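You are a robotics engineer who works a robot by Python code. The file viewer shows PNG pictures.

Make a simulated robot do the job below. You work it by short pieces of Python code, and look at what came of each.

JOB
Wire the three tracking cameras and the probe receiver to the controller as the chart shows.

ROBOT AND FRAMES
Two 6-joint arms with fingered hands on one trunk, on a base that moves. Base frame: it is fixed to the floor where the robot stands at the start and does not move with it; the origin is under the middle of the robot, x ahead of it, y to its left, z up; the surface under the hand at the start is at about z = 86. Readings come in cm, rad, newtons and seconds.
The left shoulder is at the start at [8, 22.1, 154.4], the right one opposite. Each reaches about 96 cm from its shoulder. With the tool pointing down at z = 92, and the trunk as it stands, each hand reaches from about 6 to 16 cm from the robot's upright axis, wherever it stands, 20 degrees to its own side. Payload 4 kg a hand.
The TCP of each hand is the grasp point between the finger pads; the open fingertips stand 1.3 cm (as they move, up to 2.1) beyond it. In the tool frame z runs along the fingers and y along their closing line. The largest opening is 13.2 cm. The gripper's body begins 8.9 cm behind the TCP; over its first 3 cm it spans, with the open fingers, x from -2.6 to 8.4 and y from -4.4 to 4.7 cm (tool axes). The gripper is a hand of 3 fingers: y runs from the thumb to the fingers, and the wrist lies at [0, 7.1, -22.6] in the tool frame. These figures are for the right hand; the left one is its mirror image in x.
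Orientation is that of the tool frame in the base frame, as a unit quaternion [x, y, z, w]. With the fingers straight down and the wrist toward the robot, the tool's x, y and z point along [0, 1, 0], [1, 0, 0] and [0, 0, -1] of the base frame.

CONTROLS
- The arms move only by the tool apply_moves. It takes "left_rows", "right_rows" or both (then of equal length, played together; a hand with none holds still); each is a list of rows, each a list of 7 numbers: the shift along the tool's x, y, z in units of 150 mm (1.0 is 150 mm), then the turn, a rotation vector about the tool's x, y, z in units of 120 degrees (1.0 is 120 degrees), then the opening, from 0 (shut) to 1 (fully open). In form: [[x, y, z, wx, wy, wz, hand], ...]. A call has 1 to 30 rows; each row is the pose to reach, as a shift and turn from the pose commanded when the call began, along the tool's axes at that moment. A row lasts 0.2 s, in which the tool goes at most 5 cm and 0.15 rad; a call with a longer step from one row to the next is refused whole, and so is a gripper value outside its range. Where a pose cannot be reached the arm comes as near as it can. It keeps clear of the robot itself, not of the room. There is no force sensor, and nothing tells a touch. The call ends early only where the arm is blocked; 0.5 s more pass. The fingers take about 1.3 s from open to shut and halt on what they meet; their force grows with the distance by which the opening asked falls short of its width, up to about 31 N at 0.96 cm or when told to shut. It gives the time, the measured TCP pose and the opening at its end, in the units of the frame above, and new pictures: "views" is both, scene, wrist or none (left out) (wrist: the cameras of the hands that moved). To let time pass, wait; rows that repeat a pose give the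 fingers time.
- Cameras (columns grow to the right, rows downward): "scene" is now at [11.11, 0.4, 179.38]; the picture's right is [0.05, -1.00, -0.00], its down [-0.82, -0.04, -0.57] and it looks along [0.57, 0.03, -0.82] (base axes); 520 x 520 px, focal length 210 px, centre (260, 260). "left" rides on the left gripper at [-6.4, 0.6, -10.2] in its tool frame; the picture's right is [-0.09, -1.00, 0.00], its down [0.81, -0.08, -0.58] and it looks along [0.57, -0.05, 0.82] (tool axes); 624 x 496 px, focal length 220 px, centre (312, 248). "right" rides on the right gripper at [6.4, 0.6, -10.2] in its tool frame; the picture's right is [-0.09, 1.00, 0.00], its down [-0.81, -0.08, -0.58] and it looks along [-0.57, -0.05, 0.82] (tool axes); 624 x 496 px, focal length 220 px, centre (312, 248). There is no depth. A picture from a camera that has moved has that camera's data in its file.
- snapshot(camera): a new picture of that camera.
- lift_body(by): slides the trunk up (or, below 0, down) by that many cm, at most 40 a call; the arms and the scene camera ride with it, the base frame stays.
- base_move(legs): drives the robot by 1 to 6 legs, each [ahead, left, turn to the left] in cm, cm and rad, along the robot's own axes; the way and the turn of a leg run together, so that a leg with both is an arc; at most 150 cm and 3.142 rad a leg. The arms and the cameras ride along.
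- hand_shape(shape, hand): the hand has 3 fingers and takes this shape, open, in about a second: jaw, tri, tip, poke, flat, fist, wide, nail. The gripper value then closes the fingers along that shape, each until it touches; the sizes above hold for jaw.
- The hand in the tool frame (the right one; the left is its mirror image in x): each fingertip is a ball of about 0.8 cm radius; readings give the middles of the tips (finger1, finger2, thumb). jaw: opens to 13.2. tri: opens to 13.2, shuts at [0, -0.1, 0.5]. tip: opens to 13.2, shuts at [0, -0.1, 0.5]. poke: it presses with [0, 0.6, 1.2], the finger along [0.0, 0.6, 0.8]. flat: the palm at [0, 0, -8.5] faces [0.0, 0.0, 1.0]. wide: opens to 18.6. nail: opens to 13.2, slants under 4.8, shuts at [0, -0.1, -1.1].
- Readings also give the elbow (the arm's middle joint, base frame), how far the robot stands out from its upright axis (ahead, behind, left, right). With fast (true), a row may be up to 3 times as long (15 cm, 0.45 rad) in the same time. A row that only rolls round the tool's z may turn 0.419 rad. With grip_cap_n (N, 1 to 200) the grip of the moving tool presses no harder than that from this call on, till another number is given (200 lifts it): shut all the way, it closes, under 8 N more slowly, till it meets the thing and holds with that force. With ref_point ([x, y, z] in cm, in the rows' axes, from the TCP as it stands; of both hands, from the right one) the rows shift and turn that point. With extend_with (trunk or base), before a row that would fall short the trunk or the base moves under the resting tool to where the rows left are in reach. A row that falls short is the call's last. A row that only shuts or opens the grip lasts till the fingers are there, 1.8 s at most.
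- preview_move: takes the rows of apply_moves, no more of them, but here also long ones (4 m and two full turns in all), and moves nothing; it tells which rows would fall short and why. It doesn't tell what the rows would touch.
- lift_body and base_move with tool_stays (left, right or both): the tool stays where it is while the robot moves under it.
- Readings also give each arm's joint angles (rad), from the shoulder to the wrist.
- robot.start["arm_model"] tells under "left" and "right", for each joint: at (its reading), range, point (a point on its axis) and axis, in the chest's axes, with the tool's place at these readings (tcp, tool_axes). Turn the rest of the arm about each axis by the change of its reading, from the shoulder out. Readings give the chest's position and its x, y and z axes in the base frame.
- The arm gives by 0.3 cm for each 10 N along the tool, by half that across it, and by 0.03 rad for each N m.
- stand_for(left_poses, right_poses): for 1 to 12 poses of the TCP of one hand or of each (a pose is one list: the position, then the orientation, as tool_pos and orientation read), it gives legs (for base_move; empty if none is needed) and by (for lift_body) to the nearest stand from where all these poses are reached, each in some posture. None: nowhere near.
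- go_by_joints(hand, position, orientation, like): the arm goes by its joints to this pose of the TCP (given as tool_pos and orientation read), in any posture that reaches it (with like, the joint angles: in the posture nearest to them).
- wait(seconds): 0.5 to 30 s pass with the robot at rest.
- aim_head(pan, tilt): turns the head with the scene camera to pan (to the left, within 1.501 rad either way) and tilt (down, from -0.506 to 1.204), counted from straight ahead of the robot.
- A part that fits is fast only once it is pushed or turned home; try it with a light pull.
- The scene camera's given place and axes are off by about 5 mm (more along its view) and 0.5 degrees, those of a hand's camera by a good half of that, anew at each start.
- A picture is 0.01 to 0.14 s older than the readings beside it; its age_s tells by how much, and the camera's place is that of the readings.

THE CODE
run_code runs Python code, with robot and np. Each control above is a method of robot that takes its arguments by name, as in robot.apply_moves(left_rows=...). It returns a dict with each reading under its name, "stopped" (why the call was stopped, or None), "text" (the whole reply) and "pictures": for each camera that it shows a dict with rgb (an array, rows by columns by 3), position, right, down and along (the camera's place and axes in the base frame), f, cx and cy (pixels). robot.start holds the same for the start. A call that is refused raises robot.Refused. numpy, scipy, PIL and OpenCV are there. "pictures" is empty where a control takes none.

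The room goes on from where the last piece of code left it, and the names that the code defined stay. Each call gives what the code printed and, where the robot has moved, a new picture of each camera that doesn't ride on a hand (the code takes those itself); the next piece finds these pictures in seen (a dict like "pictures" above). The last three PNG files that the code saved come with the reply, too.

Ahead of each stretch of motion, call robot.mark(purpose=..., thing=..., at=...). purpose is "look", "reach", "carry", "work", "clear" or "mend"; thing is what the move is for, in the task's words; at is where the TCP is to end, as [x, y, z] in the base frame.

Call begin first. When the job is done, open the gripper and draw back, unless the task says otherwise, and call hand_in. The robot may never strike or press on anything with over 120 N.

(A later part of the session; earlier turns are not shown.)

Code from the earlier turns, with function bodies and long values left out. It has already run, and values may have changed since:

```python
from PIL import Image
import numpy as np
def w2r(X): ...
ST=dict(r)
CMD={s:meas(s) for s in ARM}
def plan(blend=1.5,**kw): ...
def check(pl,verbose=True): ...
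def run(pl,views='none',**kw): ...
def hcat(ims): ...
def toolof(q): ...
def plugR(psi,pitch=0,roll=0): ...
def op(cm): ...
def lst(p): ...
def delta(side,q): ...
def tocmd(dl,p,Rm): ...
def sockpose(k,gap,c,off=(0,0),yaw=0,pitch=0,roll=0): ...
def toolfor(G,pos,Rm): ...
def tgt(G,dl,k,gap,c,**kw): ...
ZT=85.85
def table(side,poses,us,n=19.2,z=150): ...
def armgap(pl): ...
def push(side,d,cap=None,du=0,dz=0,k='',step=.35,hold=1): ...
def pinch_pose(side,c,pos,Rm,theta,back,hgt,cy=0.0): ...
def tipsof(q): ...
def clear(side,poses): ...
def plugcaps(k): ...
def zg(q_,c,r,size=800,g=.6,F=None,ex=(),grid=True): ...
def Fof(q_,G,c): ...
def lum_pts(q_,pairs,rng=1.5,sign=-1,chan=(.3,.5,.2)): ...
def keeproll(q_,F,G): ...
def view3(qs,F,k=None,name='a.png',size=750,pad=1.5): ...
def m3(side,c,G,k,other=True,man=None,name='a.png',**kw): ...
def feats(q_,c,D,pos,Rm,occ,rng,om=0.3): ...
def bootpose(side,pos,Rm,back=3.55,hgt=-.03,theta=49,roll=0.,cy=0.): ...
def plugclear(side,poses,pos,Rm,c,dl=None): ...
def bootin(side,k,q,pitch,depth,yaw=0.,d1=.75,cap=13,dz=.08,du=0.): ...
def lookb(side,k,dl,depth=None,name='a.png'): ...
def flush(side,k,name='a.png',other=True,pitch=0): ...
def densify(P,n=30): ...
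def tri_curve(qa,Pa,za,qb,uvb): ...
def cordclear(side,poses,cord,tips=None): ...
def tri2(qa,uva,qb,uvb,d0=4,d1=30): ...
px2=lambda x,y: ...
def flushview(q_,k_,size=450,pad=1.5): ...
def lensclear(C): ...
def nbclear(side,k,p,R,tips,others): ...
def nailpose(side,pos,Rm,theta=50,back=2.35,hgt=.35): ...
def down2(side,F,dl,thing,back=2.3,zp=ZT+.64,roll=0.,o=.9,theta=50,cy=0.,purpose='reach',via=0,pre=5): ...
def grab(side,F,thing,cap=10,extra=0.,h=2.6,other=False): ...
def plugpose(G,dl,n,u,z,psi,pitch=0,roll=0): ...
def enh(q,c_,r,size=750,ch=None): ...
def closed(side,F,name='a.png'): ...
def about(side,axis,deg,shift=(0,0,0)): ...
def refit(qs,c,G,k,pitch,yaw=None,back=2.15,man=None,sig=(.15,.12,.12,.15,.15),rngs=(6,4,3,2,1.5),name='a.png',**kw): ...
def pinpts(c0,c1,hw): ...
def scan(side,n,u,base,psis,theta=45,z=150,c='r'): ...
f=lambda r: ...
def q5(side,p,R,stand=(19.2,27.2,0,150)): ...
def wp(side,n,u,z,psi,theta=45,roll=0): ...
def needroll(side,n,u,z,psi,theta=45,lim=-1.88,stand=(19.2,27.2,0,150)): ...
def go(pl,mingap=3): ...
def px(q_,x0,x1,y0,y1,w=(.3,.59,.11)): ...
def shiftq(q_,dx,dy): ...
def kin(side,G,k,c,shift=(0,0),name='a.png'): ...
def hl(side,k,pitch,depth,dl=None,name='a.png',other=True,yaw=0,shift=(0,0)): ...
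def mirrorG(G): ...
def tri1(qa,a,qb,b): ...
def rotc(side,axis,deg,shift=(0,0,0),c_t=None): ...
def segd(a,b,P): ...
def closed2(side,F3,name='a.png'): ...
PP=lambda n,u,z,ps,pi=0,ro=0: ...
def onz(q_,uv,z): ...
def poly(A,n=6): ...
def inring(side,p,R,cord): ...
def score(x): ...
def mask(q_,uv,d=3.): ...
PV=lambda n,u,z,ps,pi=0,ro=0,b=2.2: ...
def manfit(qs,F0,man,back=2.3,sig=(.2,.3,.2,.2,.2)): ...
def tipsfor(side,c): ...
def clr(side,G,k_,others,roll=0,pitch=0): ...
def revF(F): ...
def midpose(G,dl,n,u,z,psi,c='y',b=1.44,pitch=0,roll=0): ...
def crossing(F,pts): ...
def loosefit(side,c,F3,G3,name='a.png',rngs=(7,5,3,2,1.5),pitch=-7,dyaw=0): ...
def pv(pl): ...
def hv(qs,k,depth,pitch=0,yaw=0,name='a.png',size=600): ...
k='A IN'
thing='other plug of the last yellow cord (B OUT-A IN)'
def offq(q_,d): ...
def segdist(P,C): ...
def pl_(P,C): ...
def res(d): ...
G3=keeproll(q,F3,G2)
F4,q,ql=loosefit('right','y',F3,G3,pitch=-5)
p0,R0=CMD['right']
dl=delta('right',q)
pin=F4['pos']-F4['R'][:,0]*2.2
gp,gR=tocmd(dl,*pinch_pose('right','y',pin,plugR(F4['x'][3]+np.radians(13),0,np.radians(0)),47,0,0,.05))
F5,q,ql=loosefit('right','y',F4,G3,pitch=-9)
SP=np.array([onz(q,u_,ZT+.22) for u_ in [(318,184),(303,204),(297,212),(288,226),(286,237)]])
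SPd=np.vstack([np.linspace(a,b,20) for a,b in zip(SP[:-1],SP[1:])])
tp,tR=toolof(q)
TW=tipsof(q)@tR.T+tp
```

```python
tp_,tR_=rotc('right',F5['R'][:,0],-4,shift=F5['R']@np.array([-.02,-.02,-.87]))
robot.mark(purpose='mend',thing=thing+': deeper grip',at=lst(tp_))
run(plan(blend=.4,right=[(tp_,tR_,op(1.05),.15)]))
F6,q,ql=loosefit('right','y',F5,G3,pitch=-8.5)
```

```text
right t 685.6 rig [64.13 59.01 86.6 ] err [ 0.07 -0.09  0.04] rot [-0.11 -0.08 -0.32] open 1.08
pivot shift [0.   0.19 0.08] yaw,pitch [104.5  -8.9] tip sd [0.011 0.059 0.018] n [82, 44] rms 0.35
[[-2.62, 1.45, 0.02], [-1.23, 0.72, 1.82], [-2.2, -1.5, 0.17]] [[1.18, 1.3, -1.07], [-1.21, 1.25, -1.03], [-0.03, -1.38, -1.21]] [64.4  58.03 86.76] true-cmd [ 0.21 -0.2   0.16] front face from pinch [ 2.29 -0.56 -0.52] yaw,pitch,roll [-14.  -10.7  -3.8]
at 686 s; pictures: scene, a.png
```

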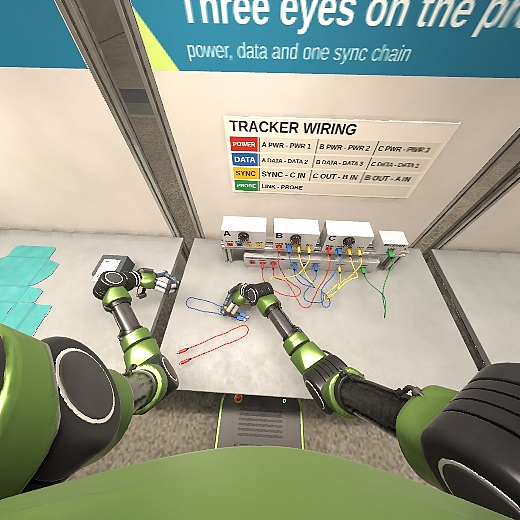

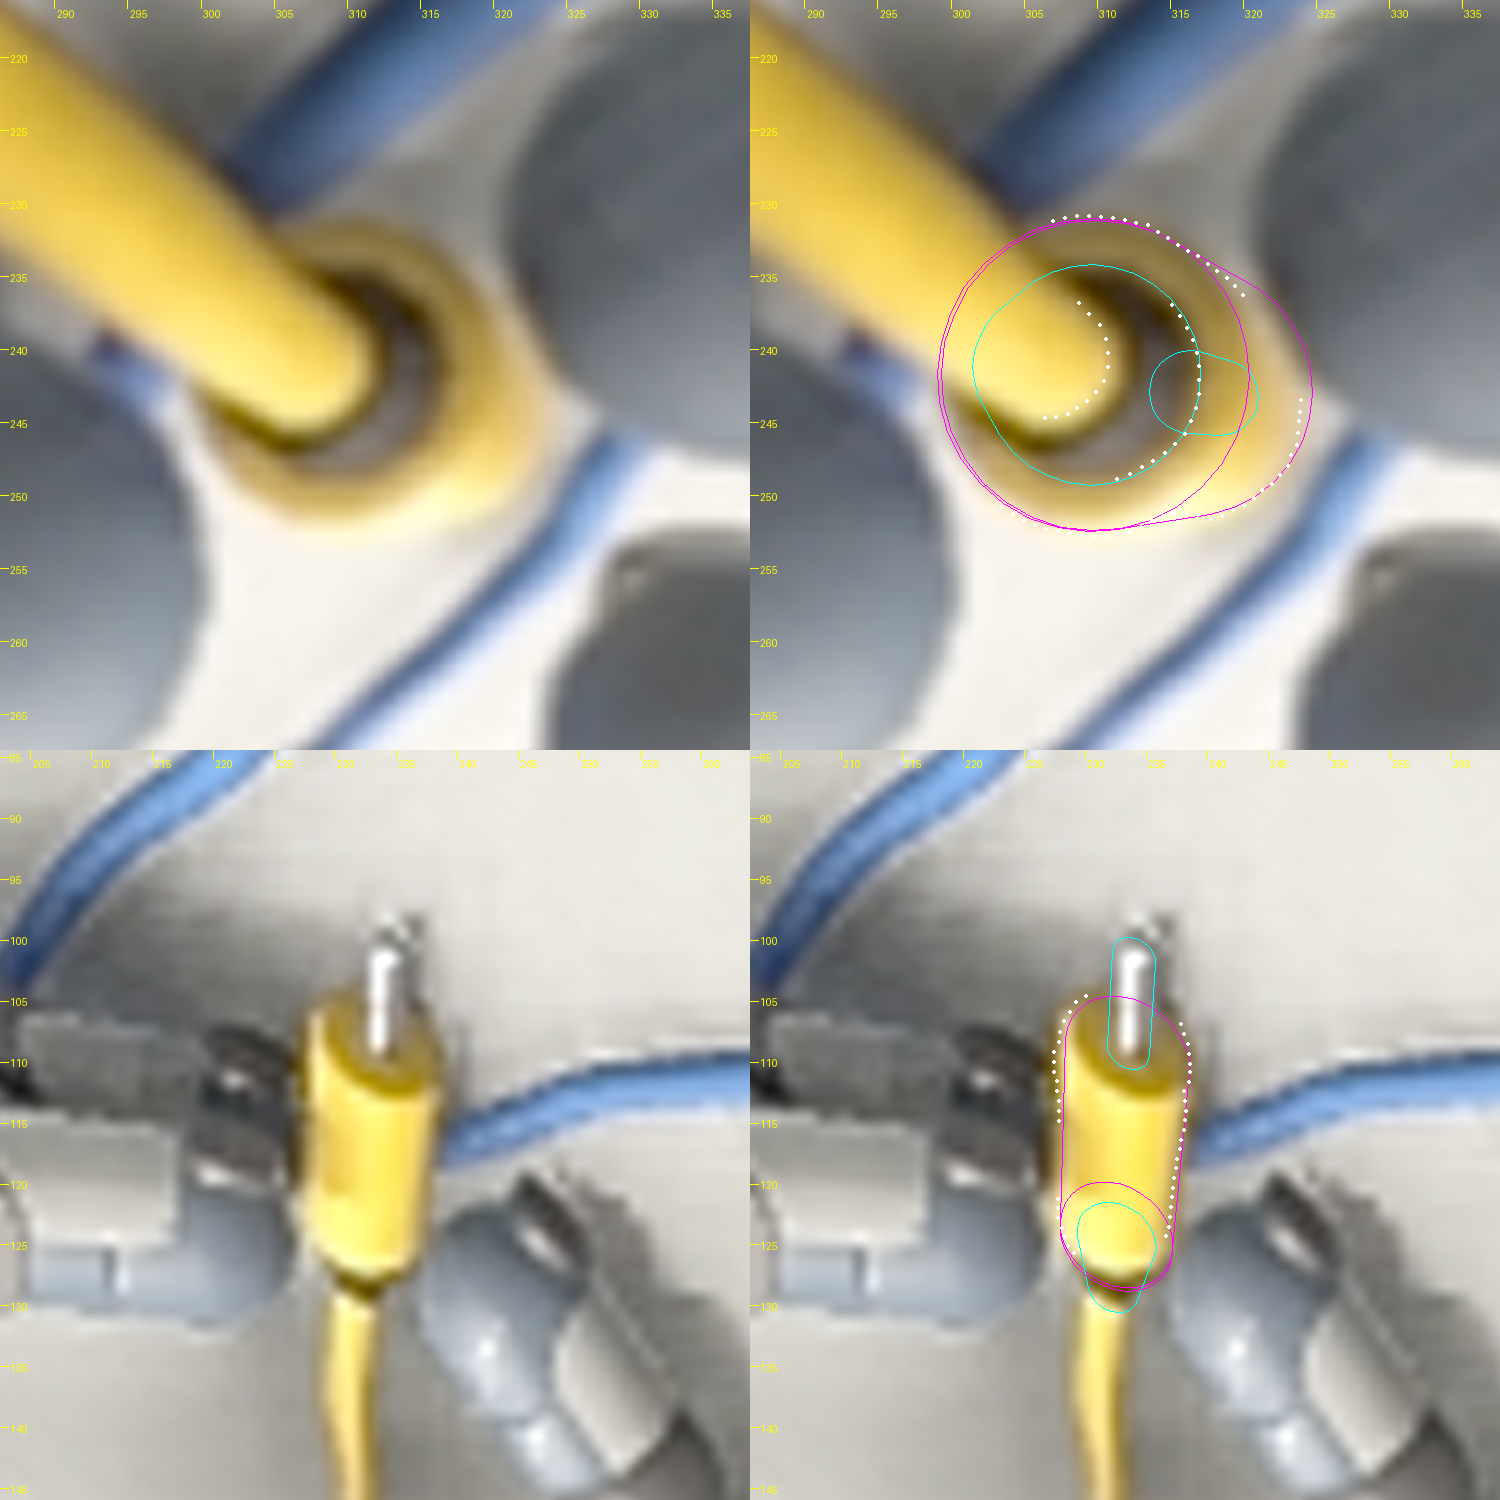

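```python
tp_,tR_=rotc('right',F6['R'][:,1],9,shift=F6['R']@np.array([.12,0.02,-.07]))
robot.mark(purpose='mend',thing=thing+': deeper grip',at=lst(tp_))
pl=plan(blend=.4,right=[(tp_,tR_,op(1.05),.5)]); pl['right']+=[(tp_,tR_,0.)]
run(pl,grip_cap_n=6)
F7,q,ql=loosefit('right','y',F6,G3,pitch=-8,dyaw=-3); G7=keeproll(q,F7,G3)
```

```text
right t 687.5 rig [64.14 59.07 86.38] err [ 0.1  -0.05  0.09] rot [-0.04 -0.15 -0.43] open 0.14
pivot shift [-0.17 -0.19 -0.06] yaw,pitch [110.9  -8.3] tip sd [0.011 0.053 0.022] n [75, 27] rms 0.34
[[-2.38, 1.15, -0.01], [-0.99, -0.27, 1.5], [-2.12, -1.27, 0.23]] [[1.22, 1.18, -1.07], [-1.21, 0.62, -1.18], [-0.01, -0.89, -1.23]] [64.23 57.84 86.71] true-cmd [ 0.24 -0.24  0.18] front face from pinch [ 2.27 -0.1  -0.07] yaw,pitch,roll [-8.2 -0.9 -3.8]
at 688 s; pictures: scene, a.png
```

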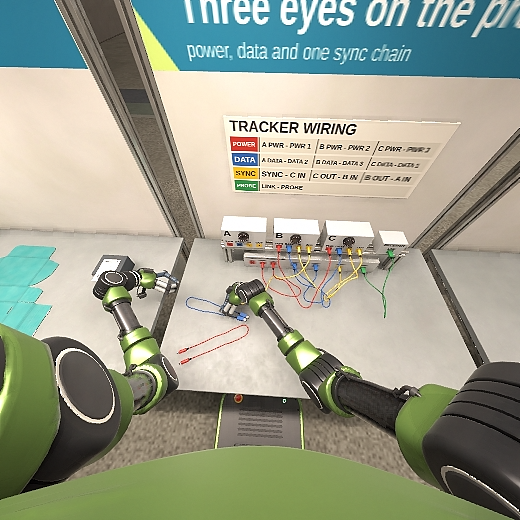

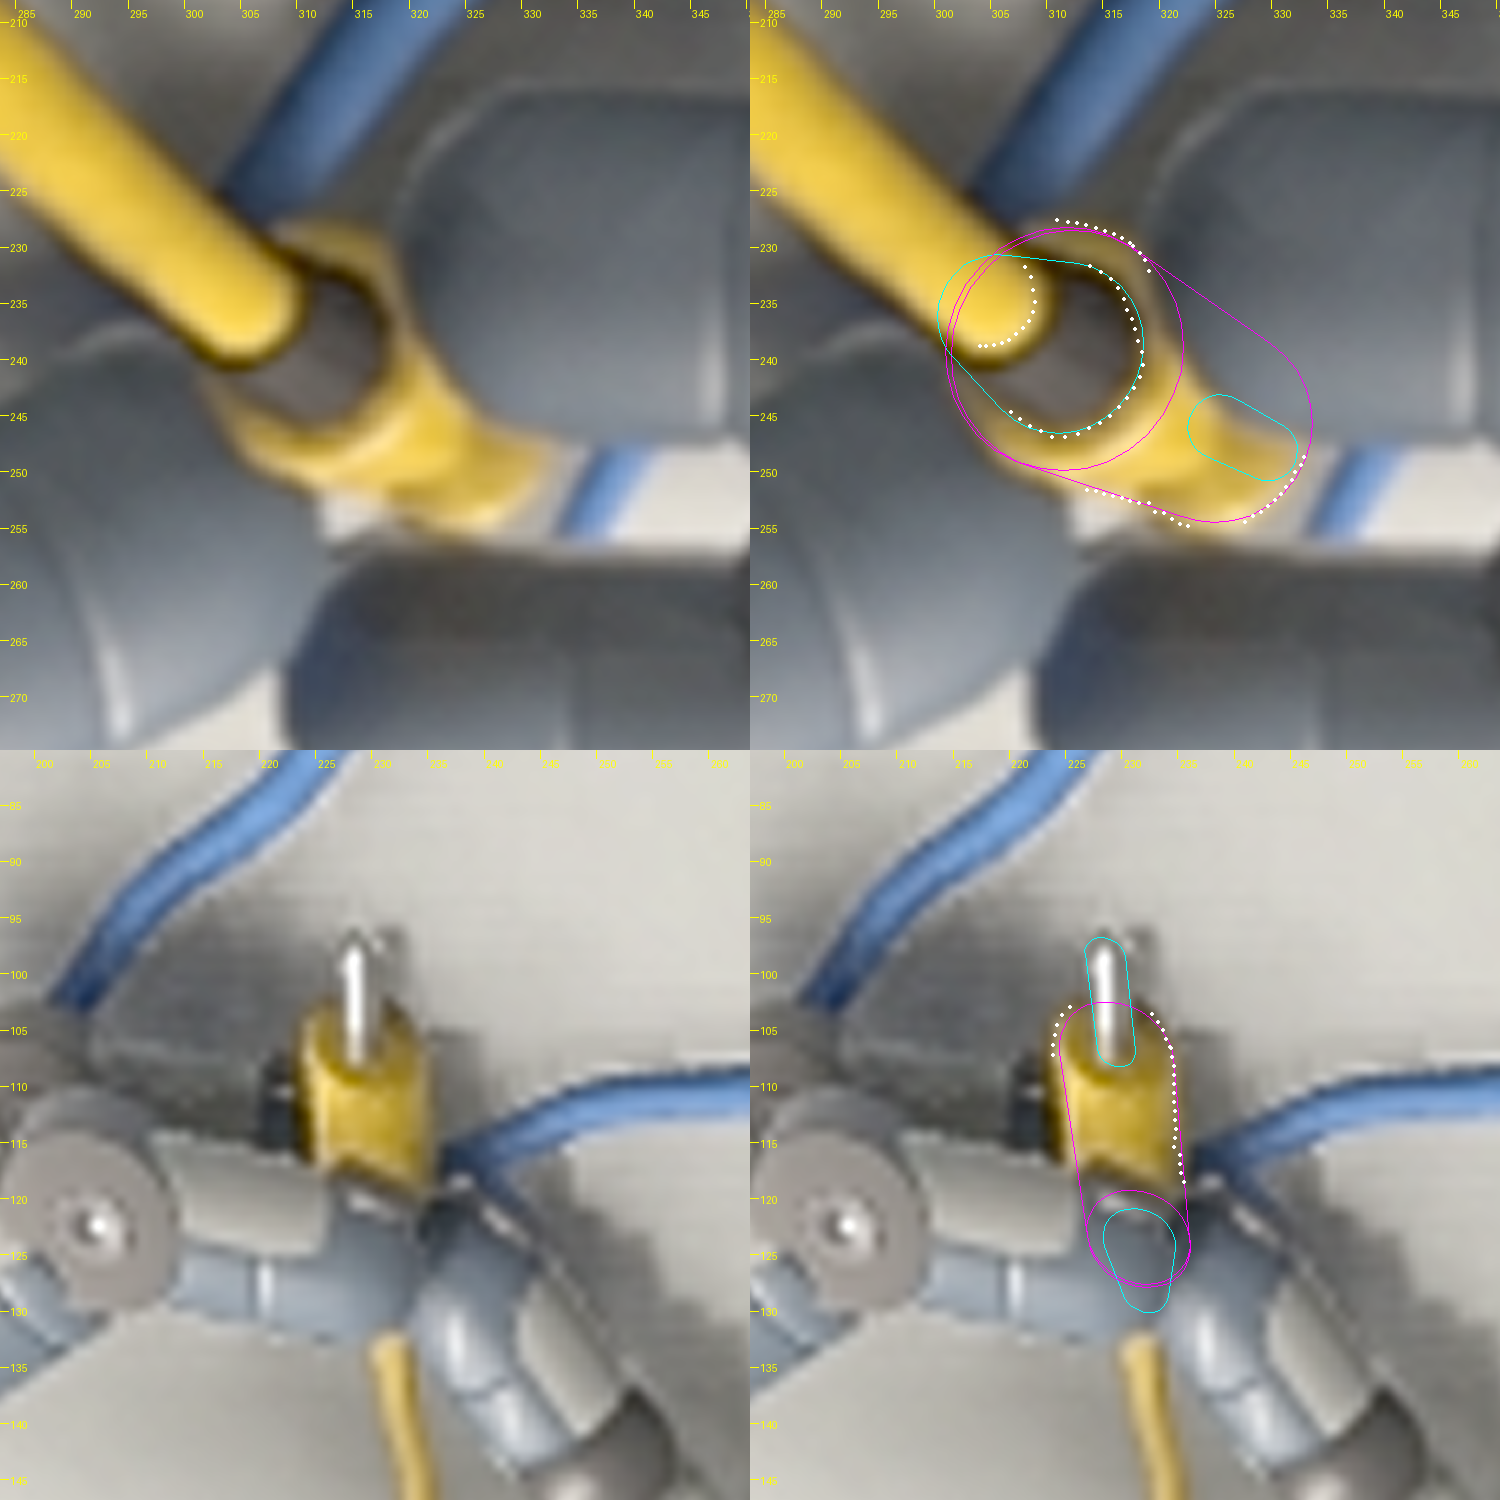

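```python
dl=delta('right',q); p0,R0=CMD['right']
W=[(p0+[0,0,1.3],R0,0.,.22),(*midpose(G7,dl,66,55.5,91.5,80,b=2.3,pitch=0),0.,.7)]
pl=plan(blend=1.,right=W)
robot.mark(purpose='carry',thing=thing,at=lst(tgt(G7,dl,k,.4,'y')[0]))
if check(pl) and armgap(pl)>3:
    run(pl,grip_cap_n=8)
    F8,G8,dl,qs=m3('right','y',G7,None,sig=(.2,.2,.12,.2,.2),rngs=(7,5,3,2,1.5))
```

```text
right rows 9 min margin [1.22 1.23 1.02 2.69 1.06 0.66] max step 0.11 end q [-0.63  0.08  0.    1.54 -0.09 -0.94 -1.65]
right t 689.9 rig [66.24 56.59 91.09] err [-0.09 -0.04 -0.09] rot [-0.26 -0.42  0.06] open 0.06
pivot shift [-0.03 -0.17  0.02] yaw,pitch [77.9 -0.1] tip sd [0.026 0.073 0.02 ] n [65, 18] rms 0.33
front face from pinch [ 2.08 -0.17 -0.05] yaw,pitch,roll [-10.7  -0.7  -3.8] tips rel [[-2.13, 1.19, 0.07], [-0.8, -0.37, 1.45], [-1.97, -1.31, 0.27]]
true-cmd [-0.07 -0.21 -0.05] tips [[1.17, 1.24, -0.96], [-1.21, 0.62, -1.18], [-0.08, -0.86, -1.42]]
at 690 s; pictures: scene, a.png
```

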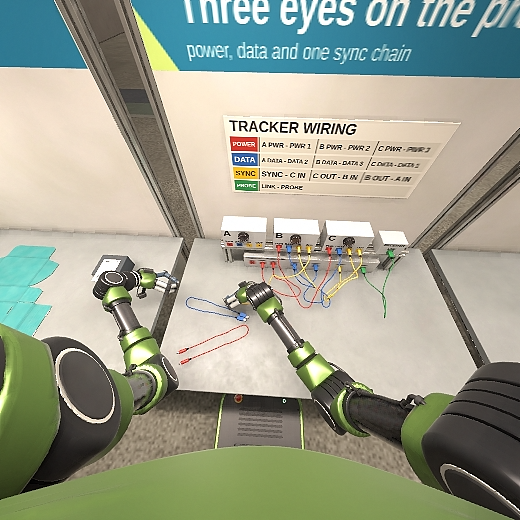

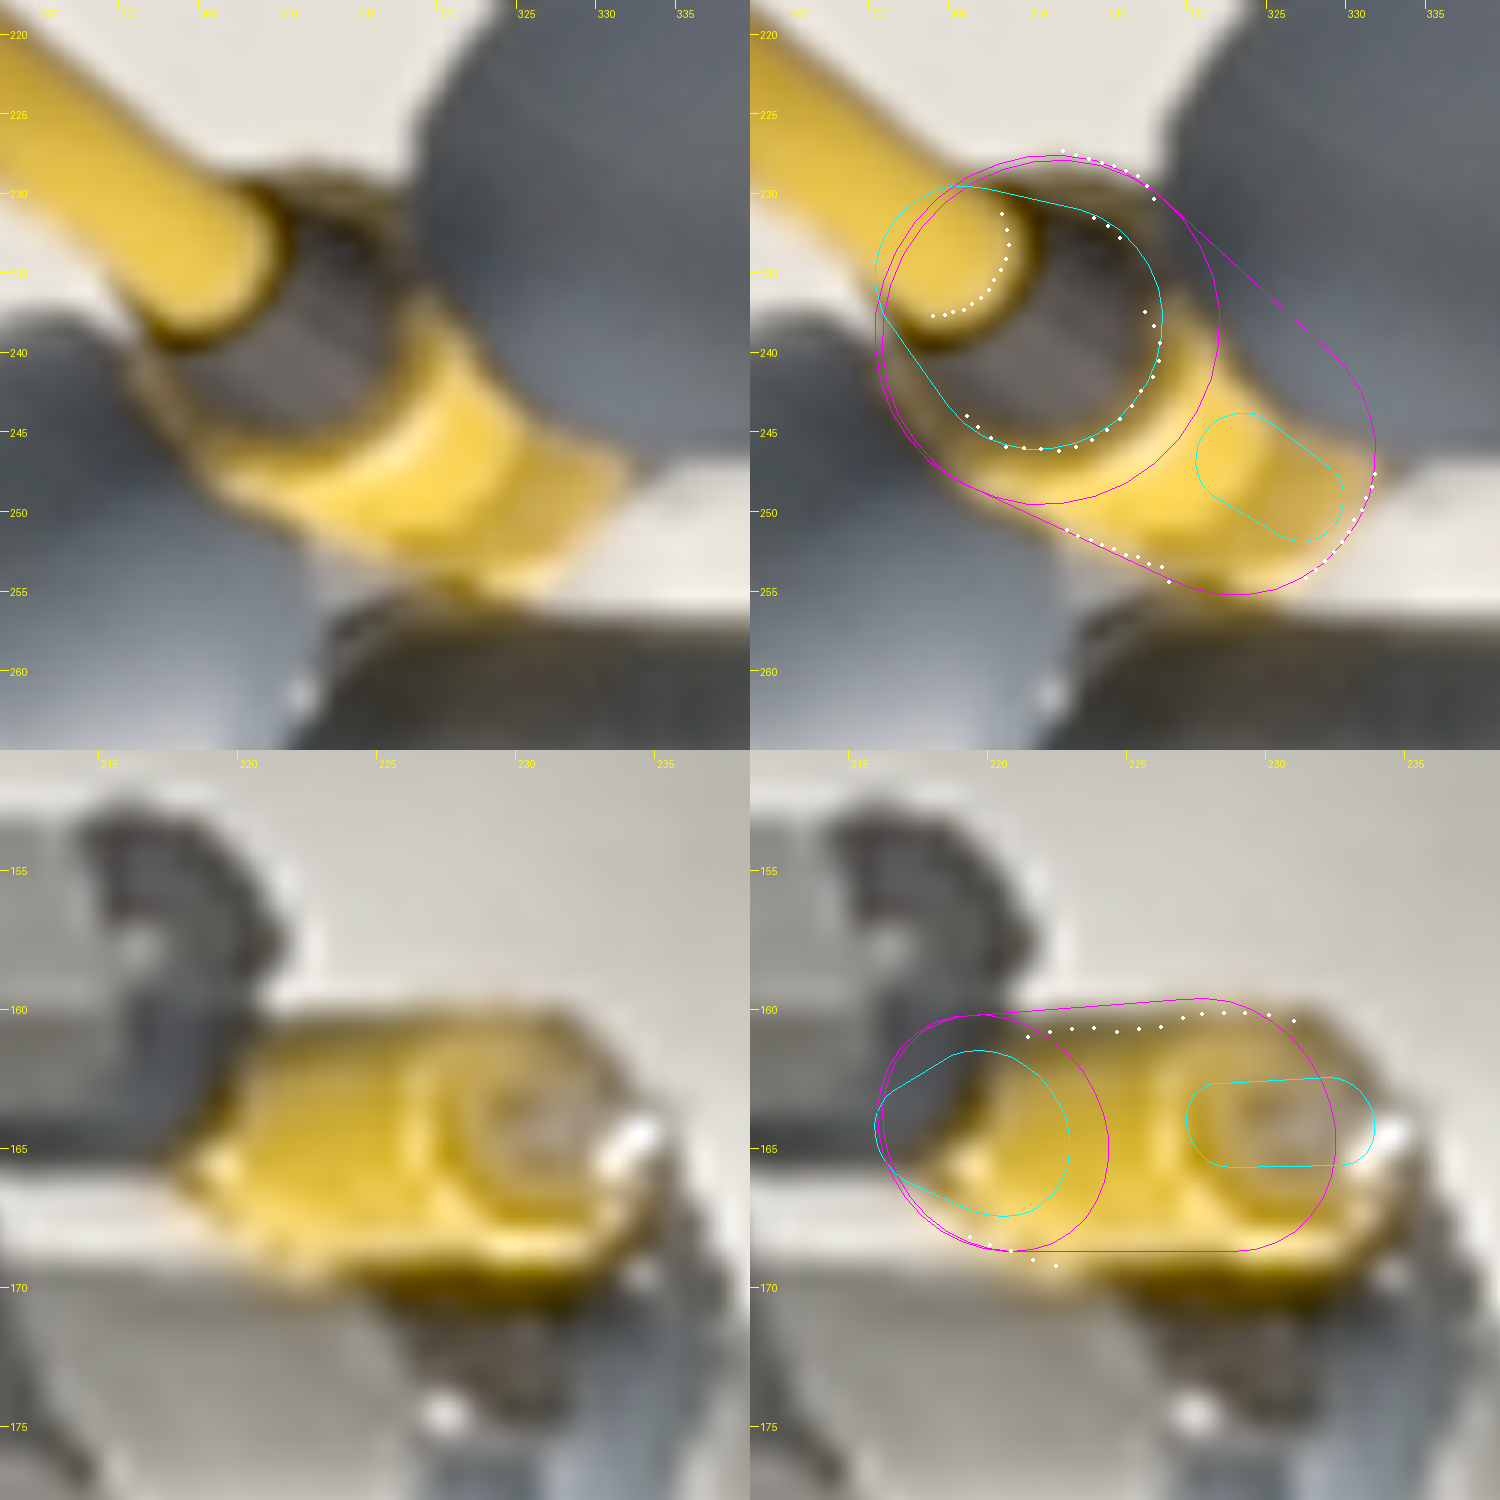

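```python
G8=keeproll(qs[0],Fof(qs[0],((G7[0]+G8[0])/2,G8[1]),'y'),G8)
for ro in (-15,-10,-5,0):
    p,R=toolfor(G8,*sockpose(k,-1.36,'y',roll=np.radians(ro))); print(ro,nbclear('right',k,p,R,ST['right_fingertips'],['B PWR'])); table('right',[(p,R)],[40.4],n=18.6,z=149.3)
RO=np.radians(-8)
W=[(*midpose(G8,dl,70,52,98.5,42,b=2.3,pitch=3),0.,.8),(*midpose(G8,dl,75,49.6,102.3,12,b=2.3,pitch=3,roll=-6),0.,.8),(*tgt(G8,dl,k,3.5,'y',roll=RO),0.,.6)]
WL=[(*wp('left',73,73,104,-78,60),op(1.6),1.),(*wp('left',78.5,66,110.3,-78,63),op(1.6),.8)]
pl=plan(blend=1.5,right=W,left=WL); print(check(pl),armgap(pl),pv(pl),clear('left',pl['left'][-1:]))
pl2={'right':[(*tgt(G8,dl,k,-1.4,'y',roll=RO),0.)],'left':pl['left'][-1:]}; print(armgap(pl2))
```

```text
-15 ({}, 'panel', 0.0, 'lens', -0.37)
right 18.6 40.4 149.3 ['0.25[-0.9 -1.8 -0.4|1.1]']
-10 ({}, 'panel', 0.0, 'lens', -0.51)
right 18.6 40.4 149.3 ['0.27[-0.8 -1.7 -0.4|1.2]']
-5 ({}, 'panel', 0.0, 'lens', -0.57)
right 18.6 40.4 149.3 ['0.30[-0.8 -1.7 -0.4|1.2]']
0 ({}, 'panel', 0.0, 'lens', -0.58)
right 18.6 40.4 149.3 ['0.32[-0.7 -1.7 -0.4|1.3]']
right rows 16 min margin [1.09 1.19 0.81 2.05 0.18 1.39] max step 0.12 end q [-0.74  0.42  0.    1.39 -0.81 -1.83 -0.46]
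left rows 16 min margin [1.15 1.29 0.82 2.09 0.61 0.13] max step 0.05 end q [ 0.42  0.24  0.    1.75  0.71 -1.39 -2.4 ]
True 8.1 every row is in reach ('max n', [83.6], 'min z', [23.27])
6.0
at 690 s; pictures: scene
```

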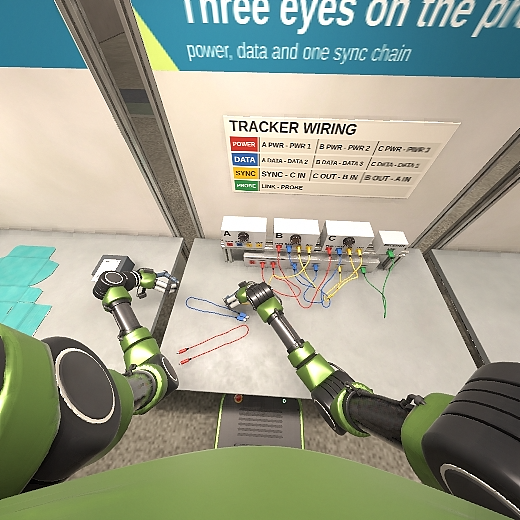

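```python
for ro in (-45,-35,-25,10,20,30,40):
    p,R=toolfor(G8,*sockpose(k,-1.36,'y',roll=np.radians(ro))); print(ro,nbclear('right',k,p,R,ST['right_fingertips'],['B PWR']),end=' '); table('right',[(p,R)],[40.4],n=18.6,z=149.3)
```

```text
-45 ({}, 'panel', 0.0, 'lens', 1.46) right 18.6 40.4 149.3 ['far']
-35 ({}, 'panel', 0.0, 'lens', 0.75) right 18.6 40.4 149.3 ['0.19[-1.1 -1.8 -0.4|0.7]']
-25 ({}, 'panel', 0.0, 'lens', 0.1) right 18.6 40.4 149.3 ['0.22[-1.0 -1.8 -0.4|0.9]']
10 ({}, 'panel', 0.0, 'lens', -0.58) right 18.6 40.4 149.3 ['0.38[-0.5 -1.6 -0.4|1.4]']
20 ({}, 'panel', 0.0, 'lens', -0.47) right 18.6 40.4 149.3 ['0.46[-0.4 -1.5 -0.4|1.4]']
30 ({}, 'panel', 0.0, 'lens', -0.05) right 18.6 40.4 149.3 ['0.55[-0.2 -1.5 -0.4|1.5]']
40 ({}, 'panel', 0.0, 'lens', 0.38) right 18.6 40.4 149.3 ['0.65[-0.1 -1.4 -0.4|1.5]']
at 690 s; pictures: none, as the robot has not moved
```

```python
RO=np.radians(35)
W=[(*midpose(G8,dl,70,52,98.5,42,b=2.3,pitch=2,roll=10),0.,.8),(*midpose(G8,dl,75,49.6,102.3,12,b=2.3,pitch=2,roll=27),0.,.8),(*tgt(G8,dl,k,3.0,'y',roll=RO),0.,.6)]
WL=[(*wp('left',73,72,103,-78,60),op(1.6),1.),(*wp('left',78.5,64,108.5,-78,63),op(1.6),.8)]
pl=plan(blend=1.5,right=W,left=WL); print(clear('left',pl['left'][-1:]))
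pl2={'right':[(*tgt(G8,dl,k,-1.4,'y',roll=RO),0.)],'left':pl['left'][-1:]}; print(armgap(pl2))
robot.mark(purpose='carry',thing=thing,at=lst(tgt(G8,dl,k,.4,'y',roll=RO)[0]))
if go(pl):
    F9,G9,dl,qs=m3('right','y',G8,k,sig=(.25,.15,.12,.15,.15),rngs=(6,4,3,2,1.5))
    hcat([Image.fromarray(qs[0]['rgb']),Image.fromarray(qs[1]['rgb'])]).save('b.png')
```

```text
('max n', [83.6], 'min z', [21.47])
10.5
right rows 17 min margin [1.24 1.21 0.79 2.58 0.52 1.39] max step 0.11 end q [-0.52  0.21  0.    1.66 -0.15 -1.48 -0.32]
left rows 17 min margin [1.15 1.29 0.83 2.1  0.64 0.13] max step 0.05 end q [ 0.38  0.21  0.    1.74  0.7  -1.33 -2.4 ]
arm gap 9.9
right t 693.9 rig [ 80.89  48.96 102.52] err [-0.02 -0.12  0.08] rot [-0.41 -0.46 -0.33] open 0.05
left t 693.9 rig [ 79.11  63.02 108.55] err [ 0.11 -0.15 -0.08] rot [ 0.22 -0.15 -0.07] open 1.54
pivot shift [ 0.08 -0.   -0.08] yaw,pitch [0.5 0.6] tip sd [0.021 0.028 0.023] n [54, 38] rms 0.27
tip-socket [-2.9   0.04  0.01] ypr [ 0.5  0.6 -0. ] | if unmoved in hand [-2.98 -0.01  0.05]
front face from pinch [ 2.26 -0.16 -0.12] yaw,pitch,roll [-9.7 -0.8 -3.8] tips rel [[-2.28, 0.89, 0.8], [-0.98, -1.2, 1.02], [-2.16, -1.27, -0.48]]
true-cmd [-0.05 -0.2  -0.  ] tips [[1.17, 1.24, -0.96], [-1.21, 0.62, -1.18], [-0.08, -0.86, -1.42]]
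at 694 s; pictures: scene, a.png, b.png
```

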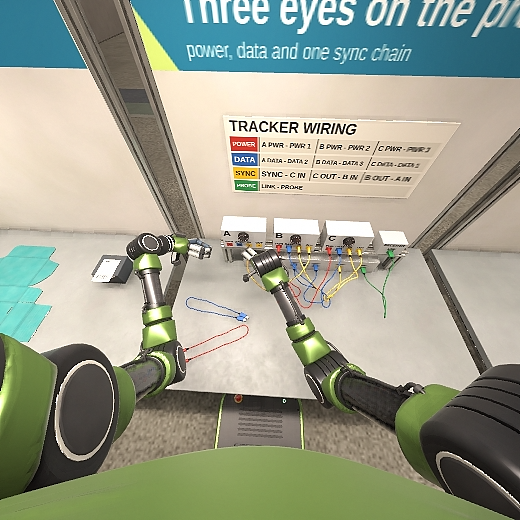

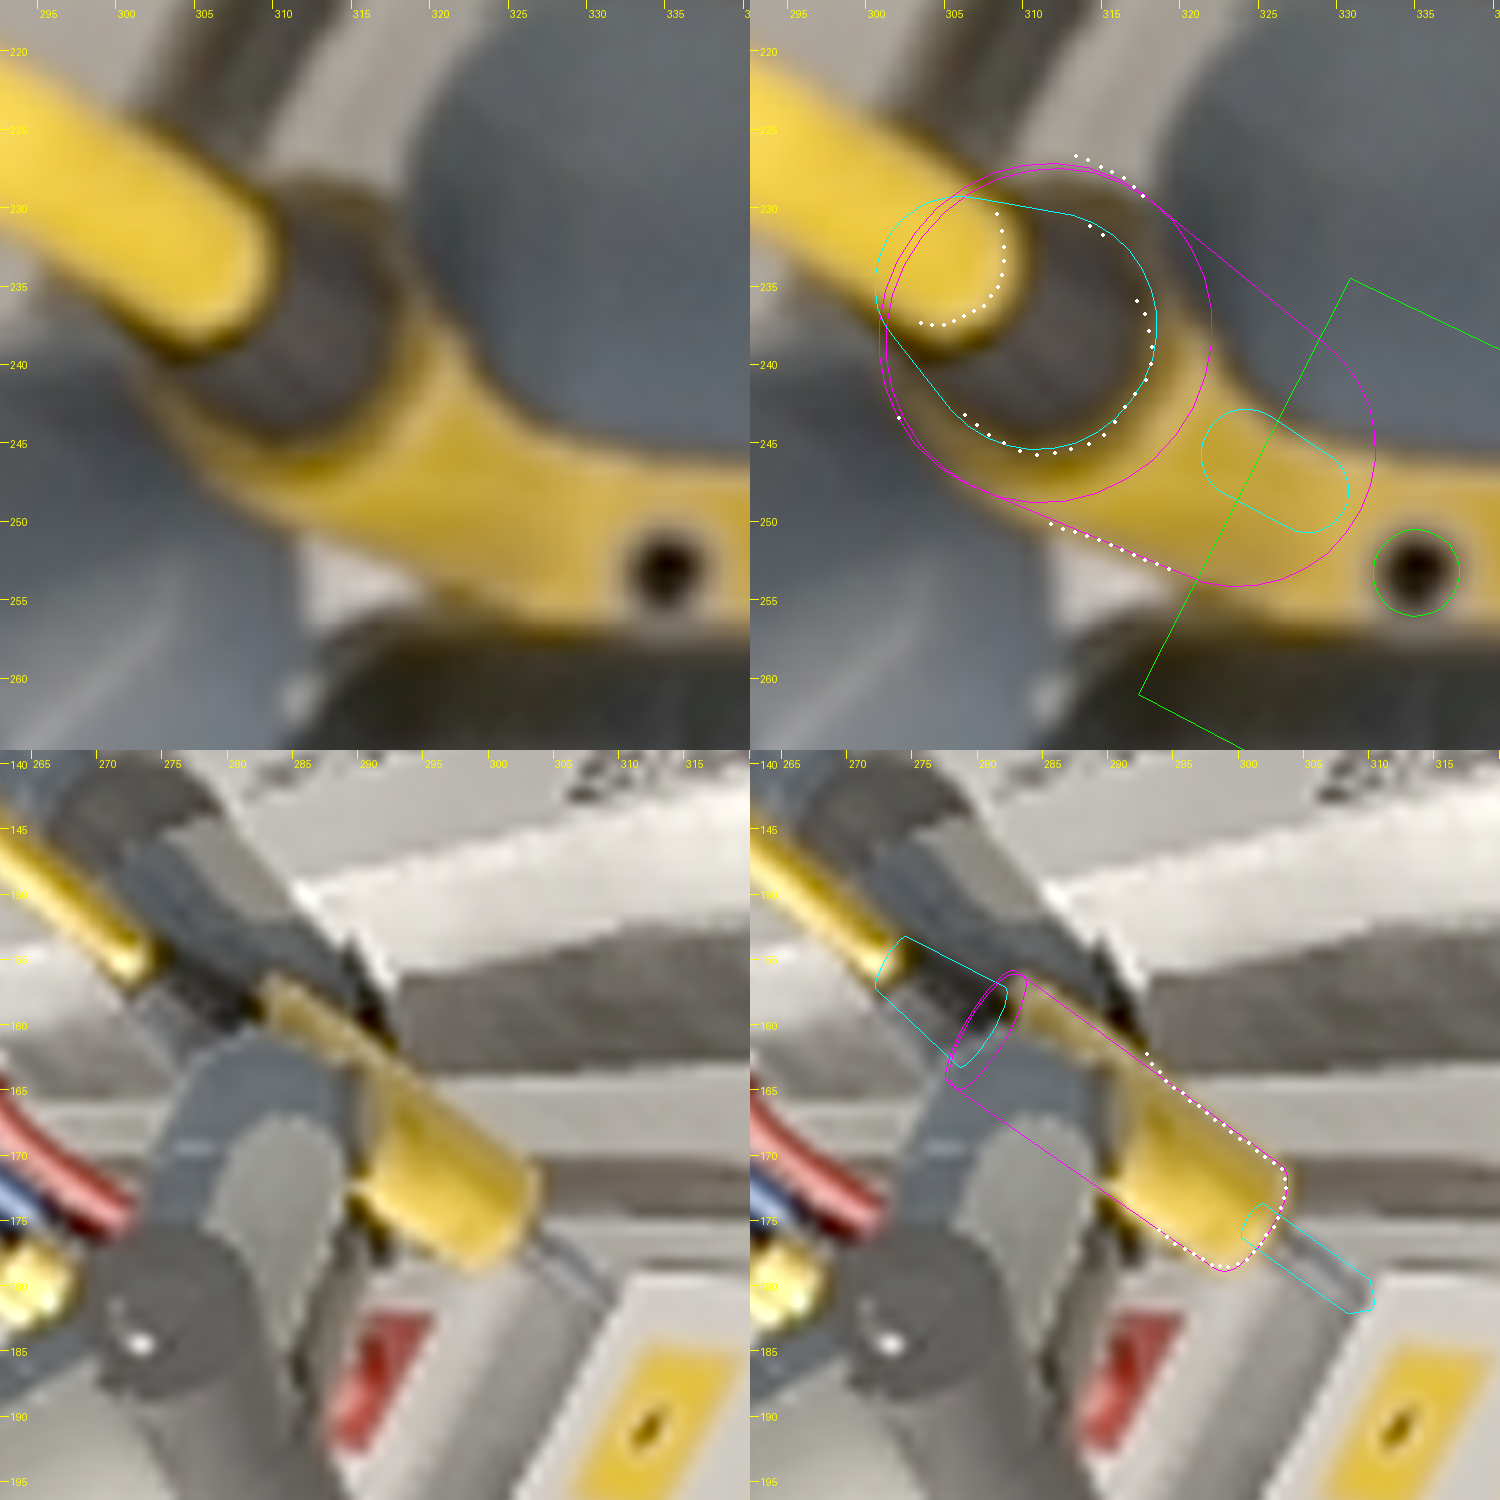

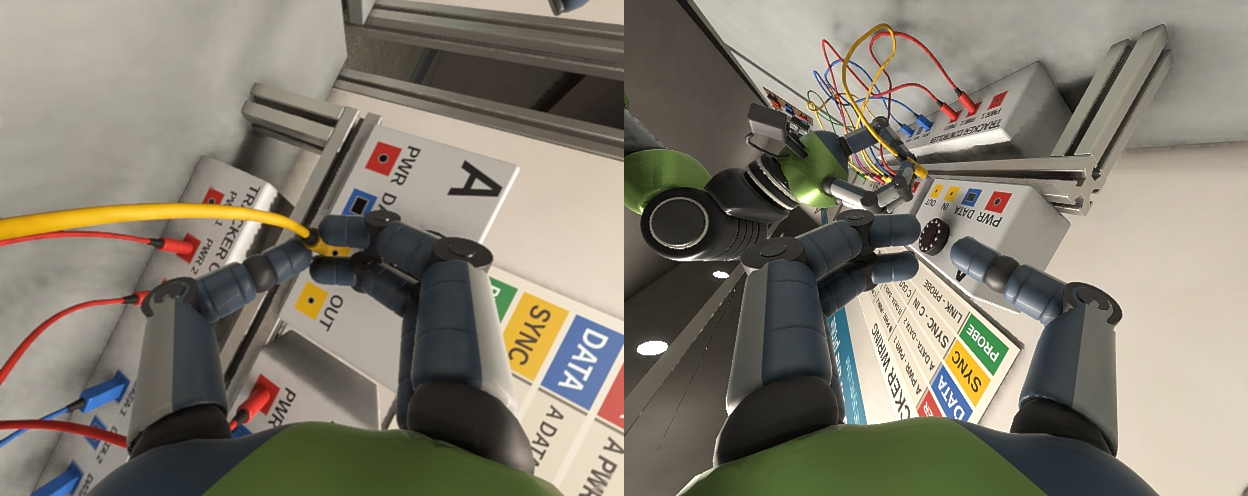

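```python
robot.mark(purpose='carry',thing=thing,at=lst(tgt(G9,dl,k,.5,'y',roll=RO)[0]))
run(plan(blend=.5,right=[(*tgt(G9,dl,k,.5,'y',roll=RO),0.,.3)]))
F,dl,qs=kin('right',G9,k,'y')
```

```text
right t 694.9 rig [ 83.27  49.02 102.43] err [-0.03 -0.04 -0.03] rot [-0.12 -0.26 -0.22] open 0.05
tip-socket [-0.54 -0.04 -0.02] ypr [ 0.1 -0.1 35.2] true-cmd [-0.09 -0.24 -0.02] [[1.17, 1.24, -0.96], [-1.21, 0.62, -1.18], [-0.08, -0.86, -1.42]]
at 695 s; pictures: scene, a.png
```

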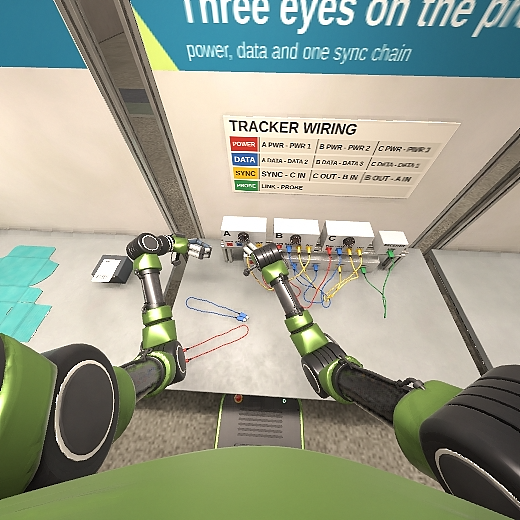

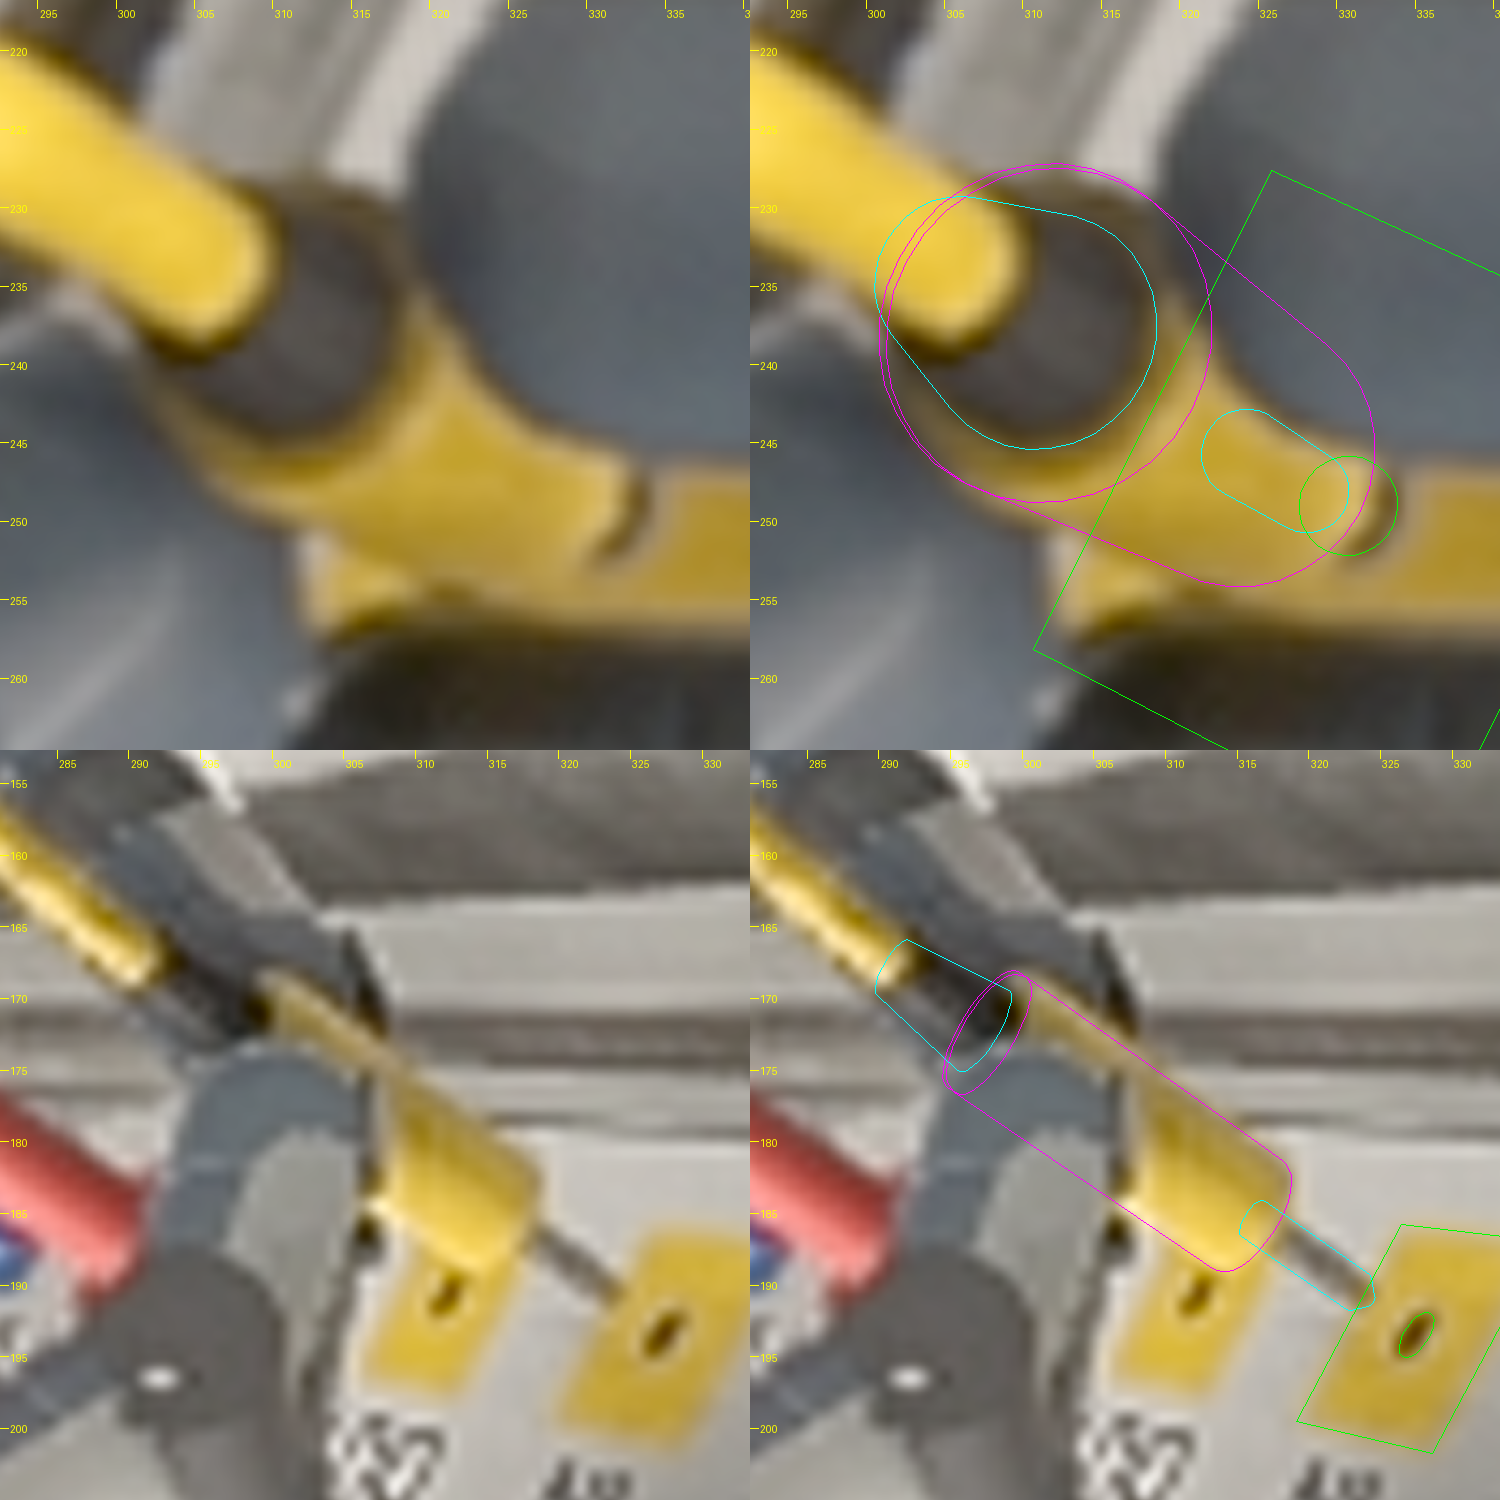

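```python
push('right',1.2,cap=10,du=.04,dz=.04,k=k)
F,dl2,qs=kin('right',G9,k,'y'); print('lag',w2r(dl2[0]-dl[0]).round(2))
```

```text
right t 696.6 rig [ 84.4   49.06 102.65] err [-0.1  -0.04  0.15] rot [-0.22 -0.24 -0.26] open 0.05
tip-socket [0.56 0.02 0.08] ypr [ 0.2 -0.2 35.2] true-cmd [-0.19 -0.24  0.04] [[1.17, 1.24, -0.96], [-1.18, 0.41, -1.33], [-0.02, -0.64, -1.41]]
lag [-0.09  0.01  0.06]
at 697 s; pictures: scene, a.png
```

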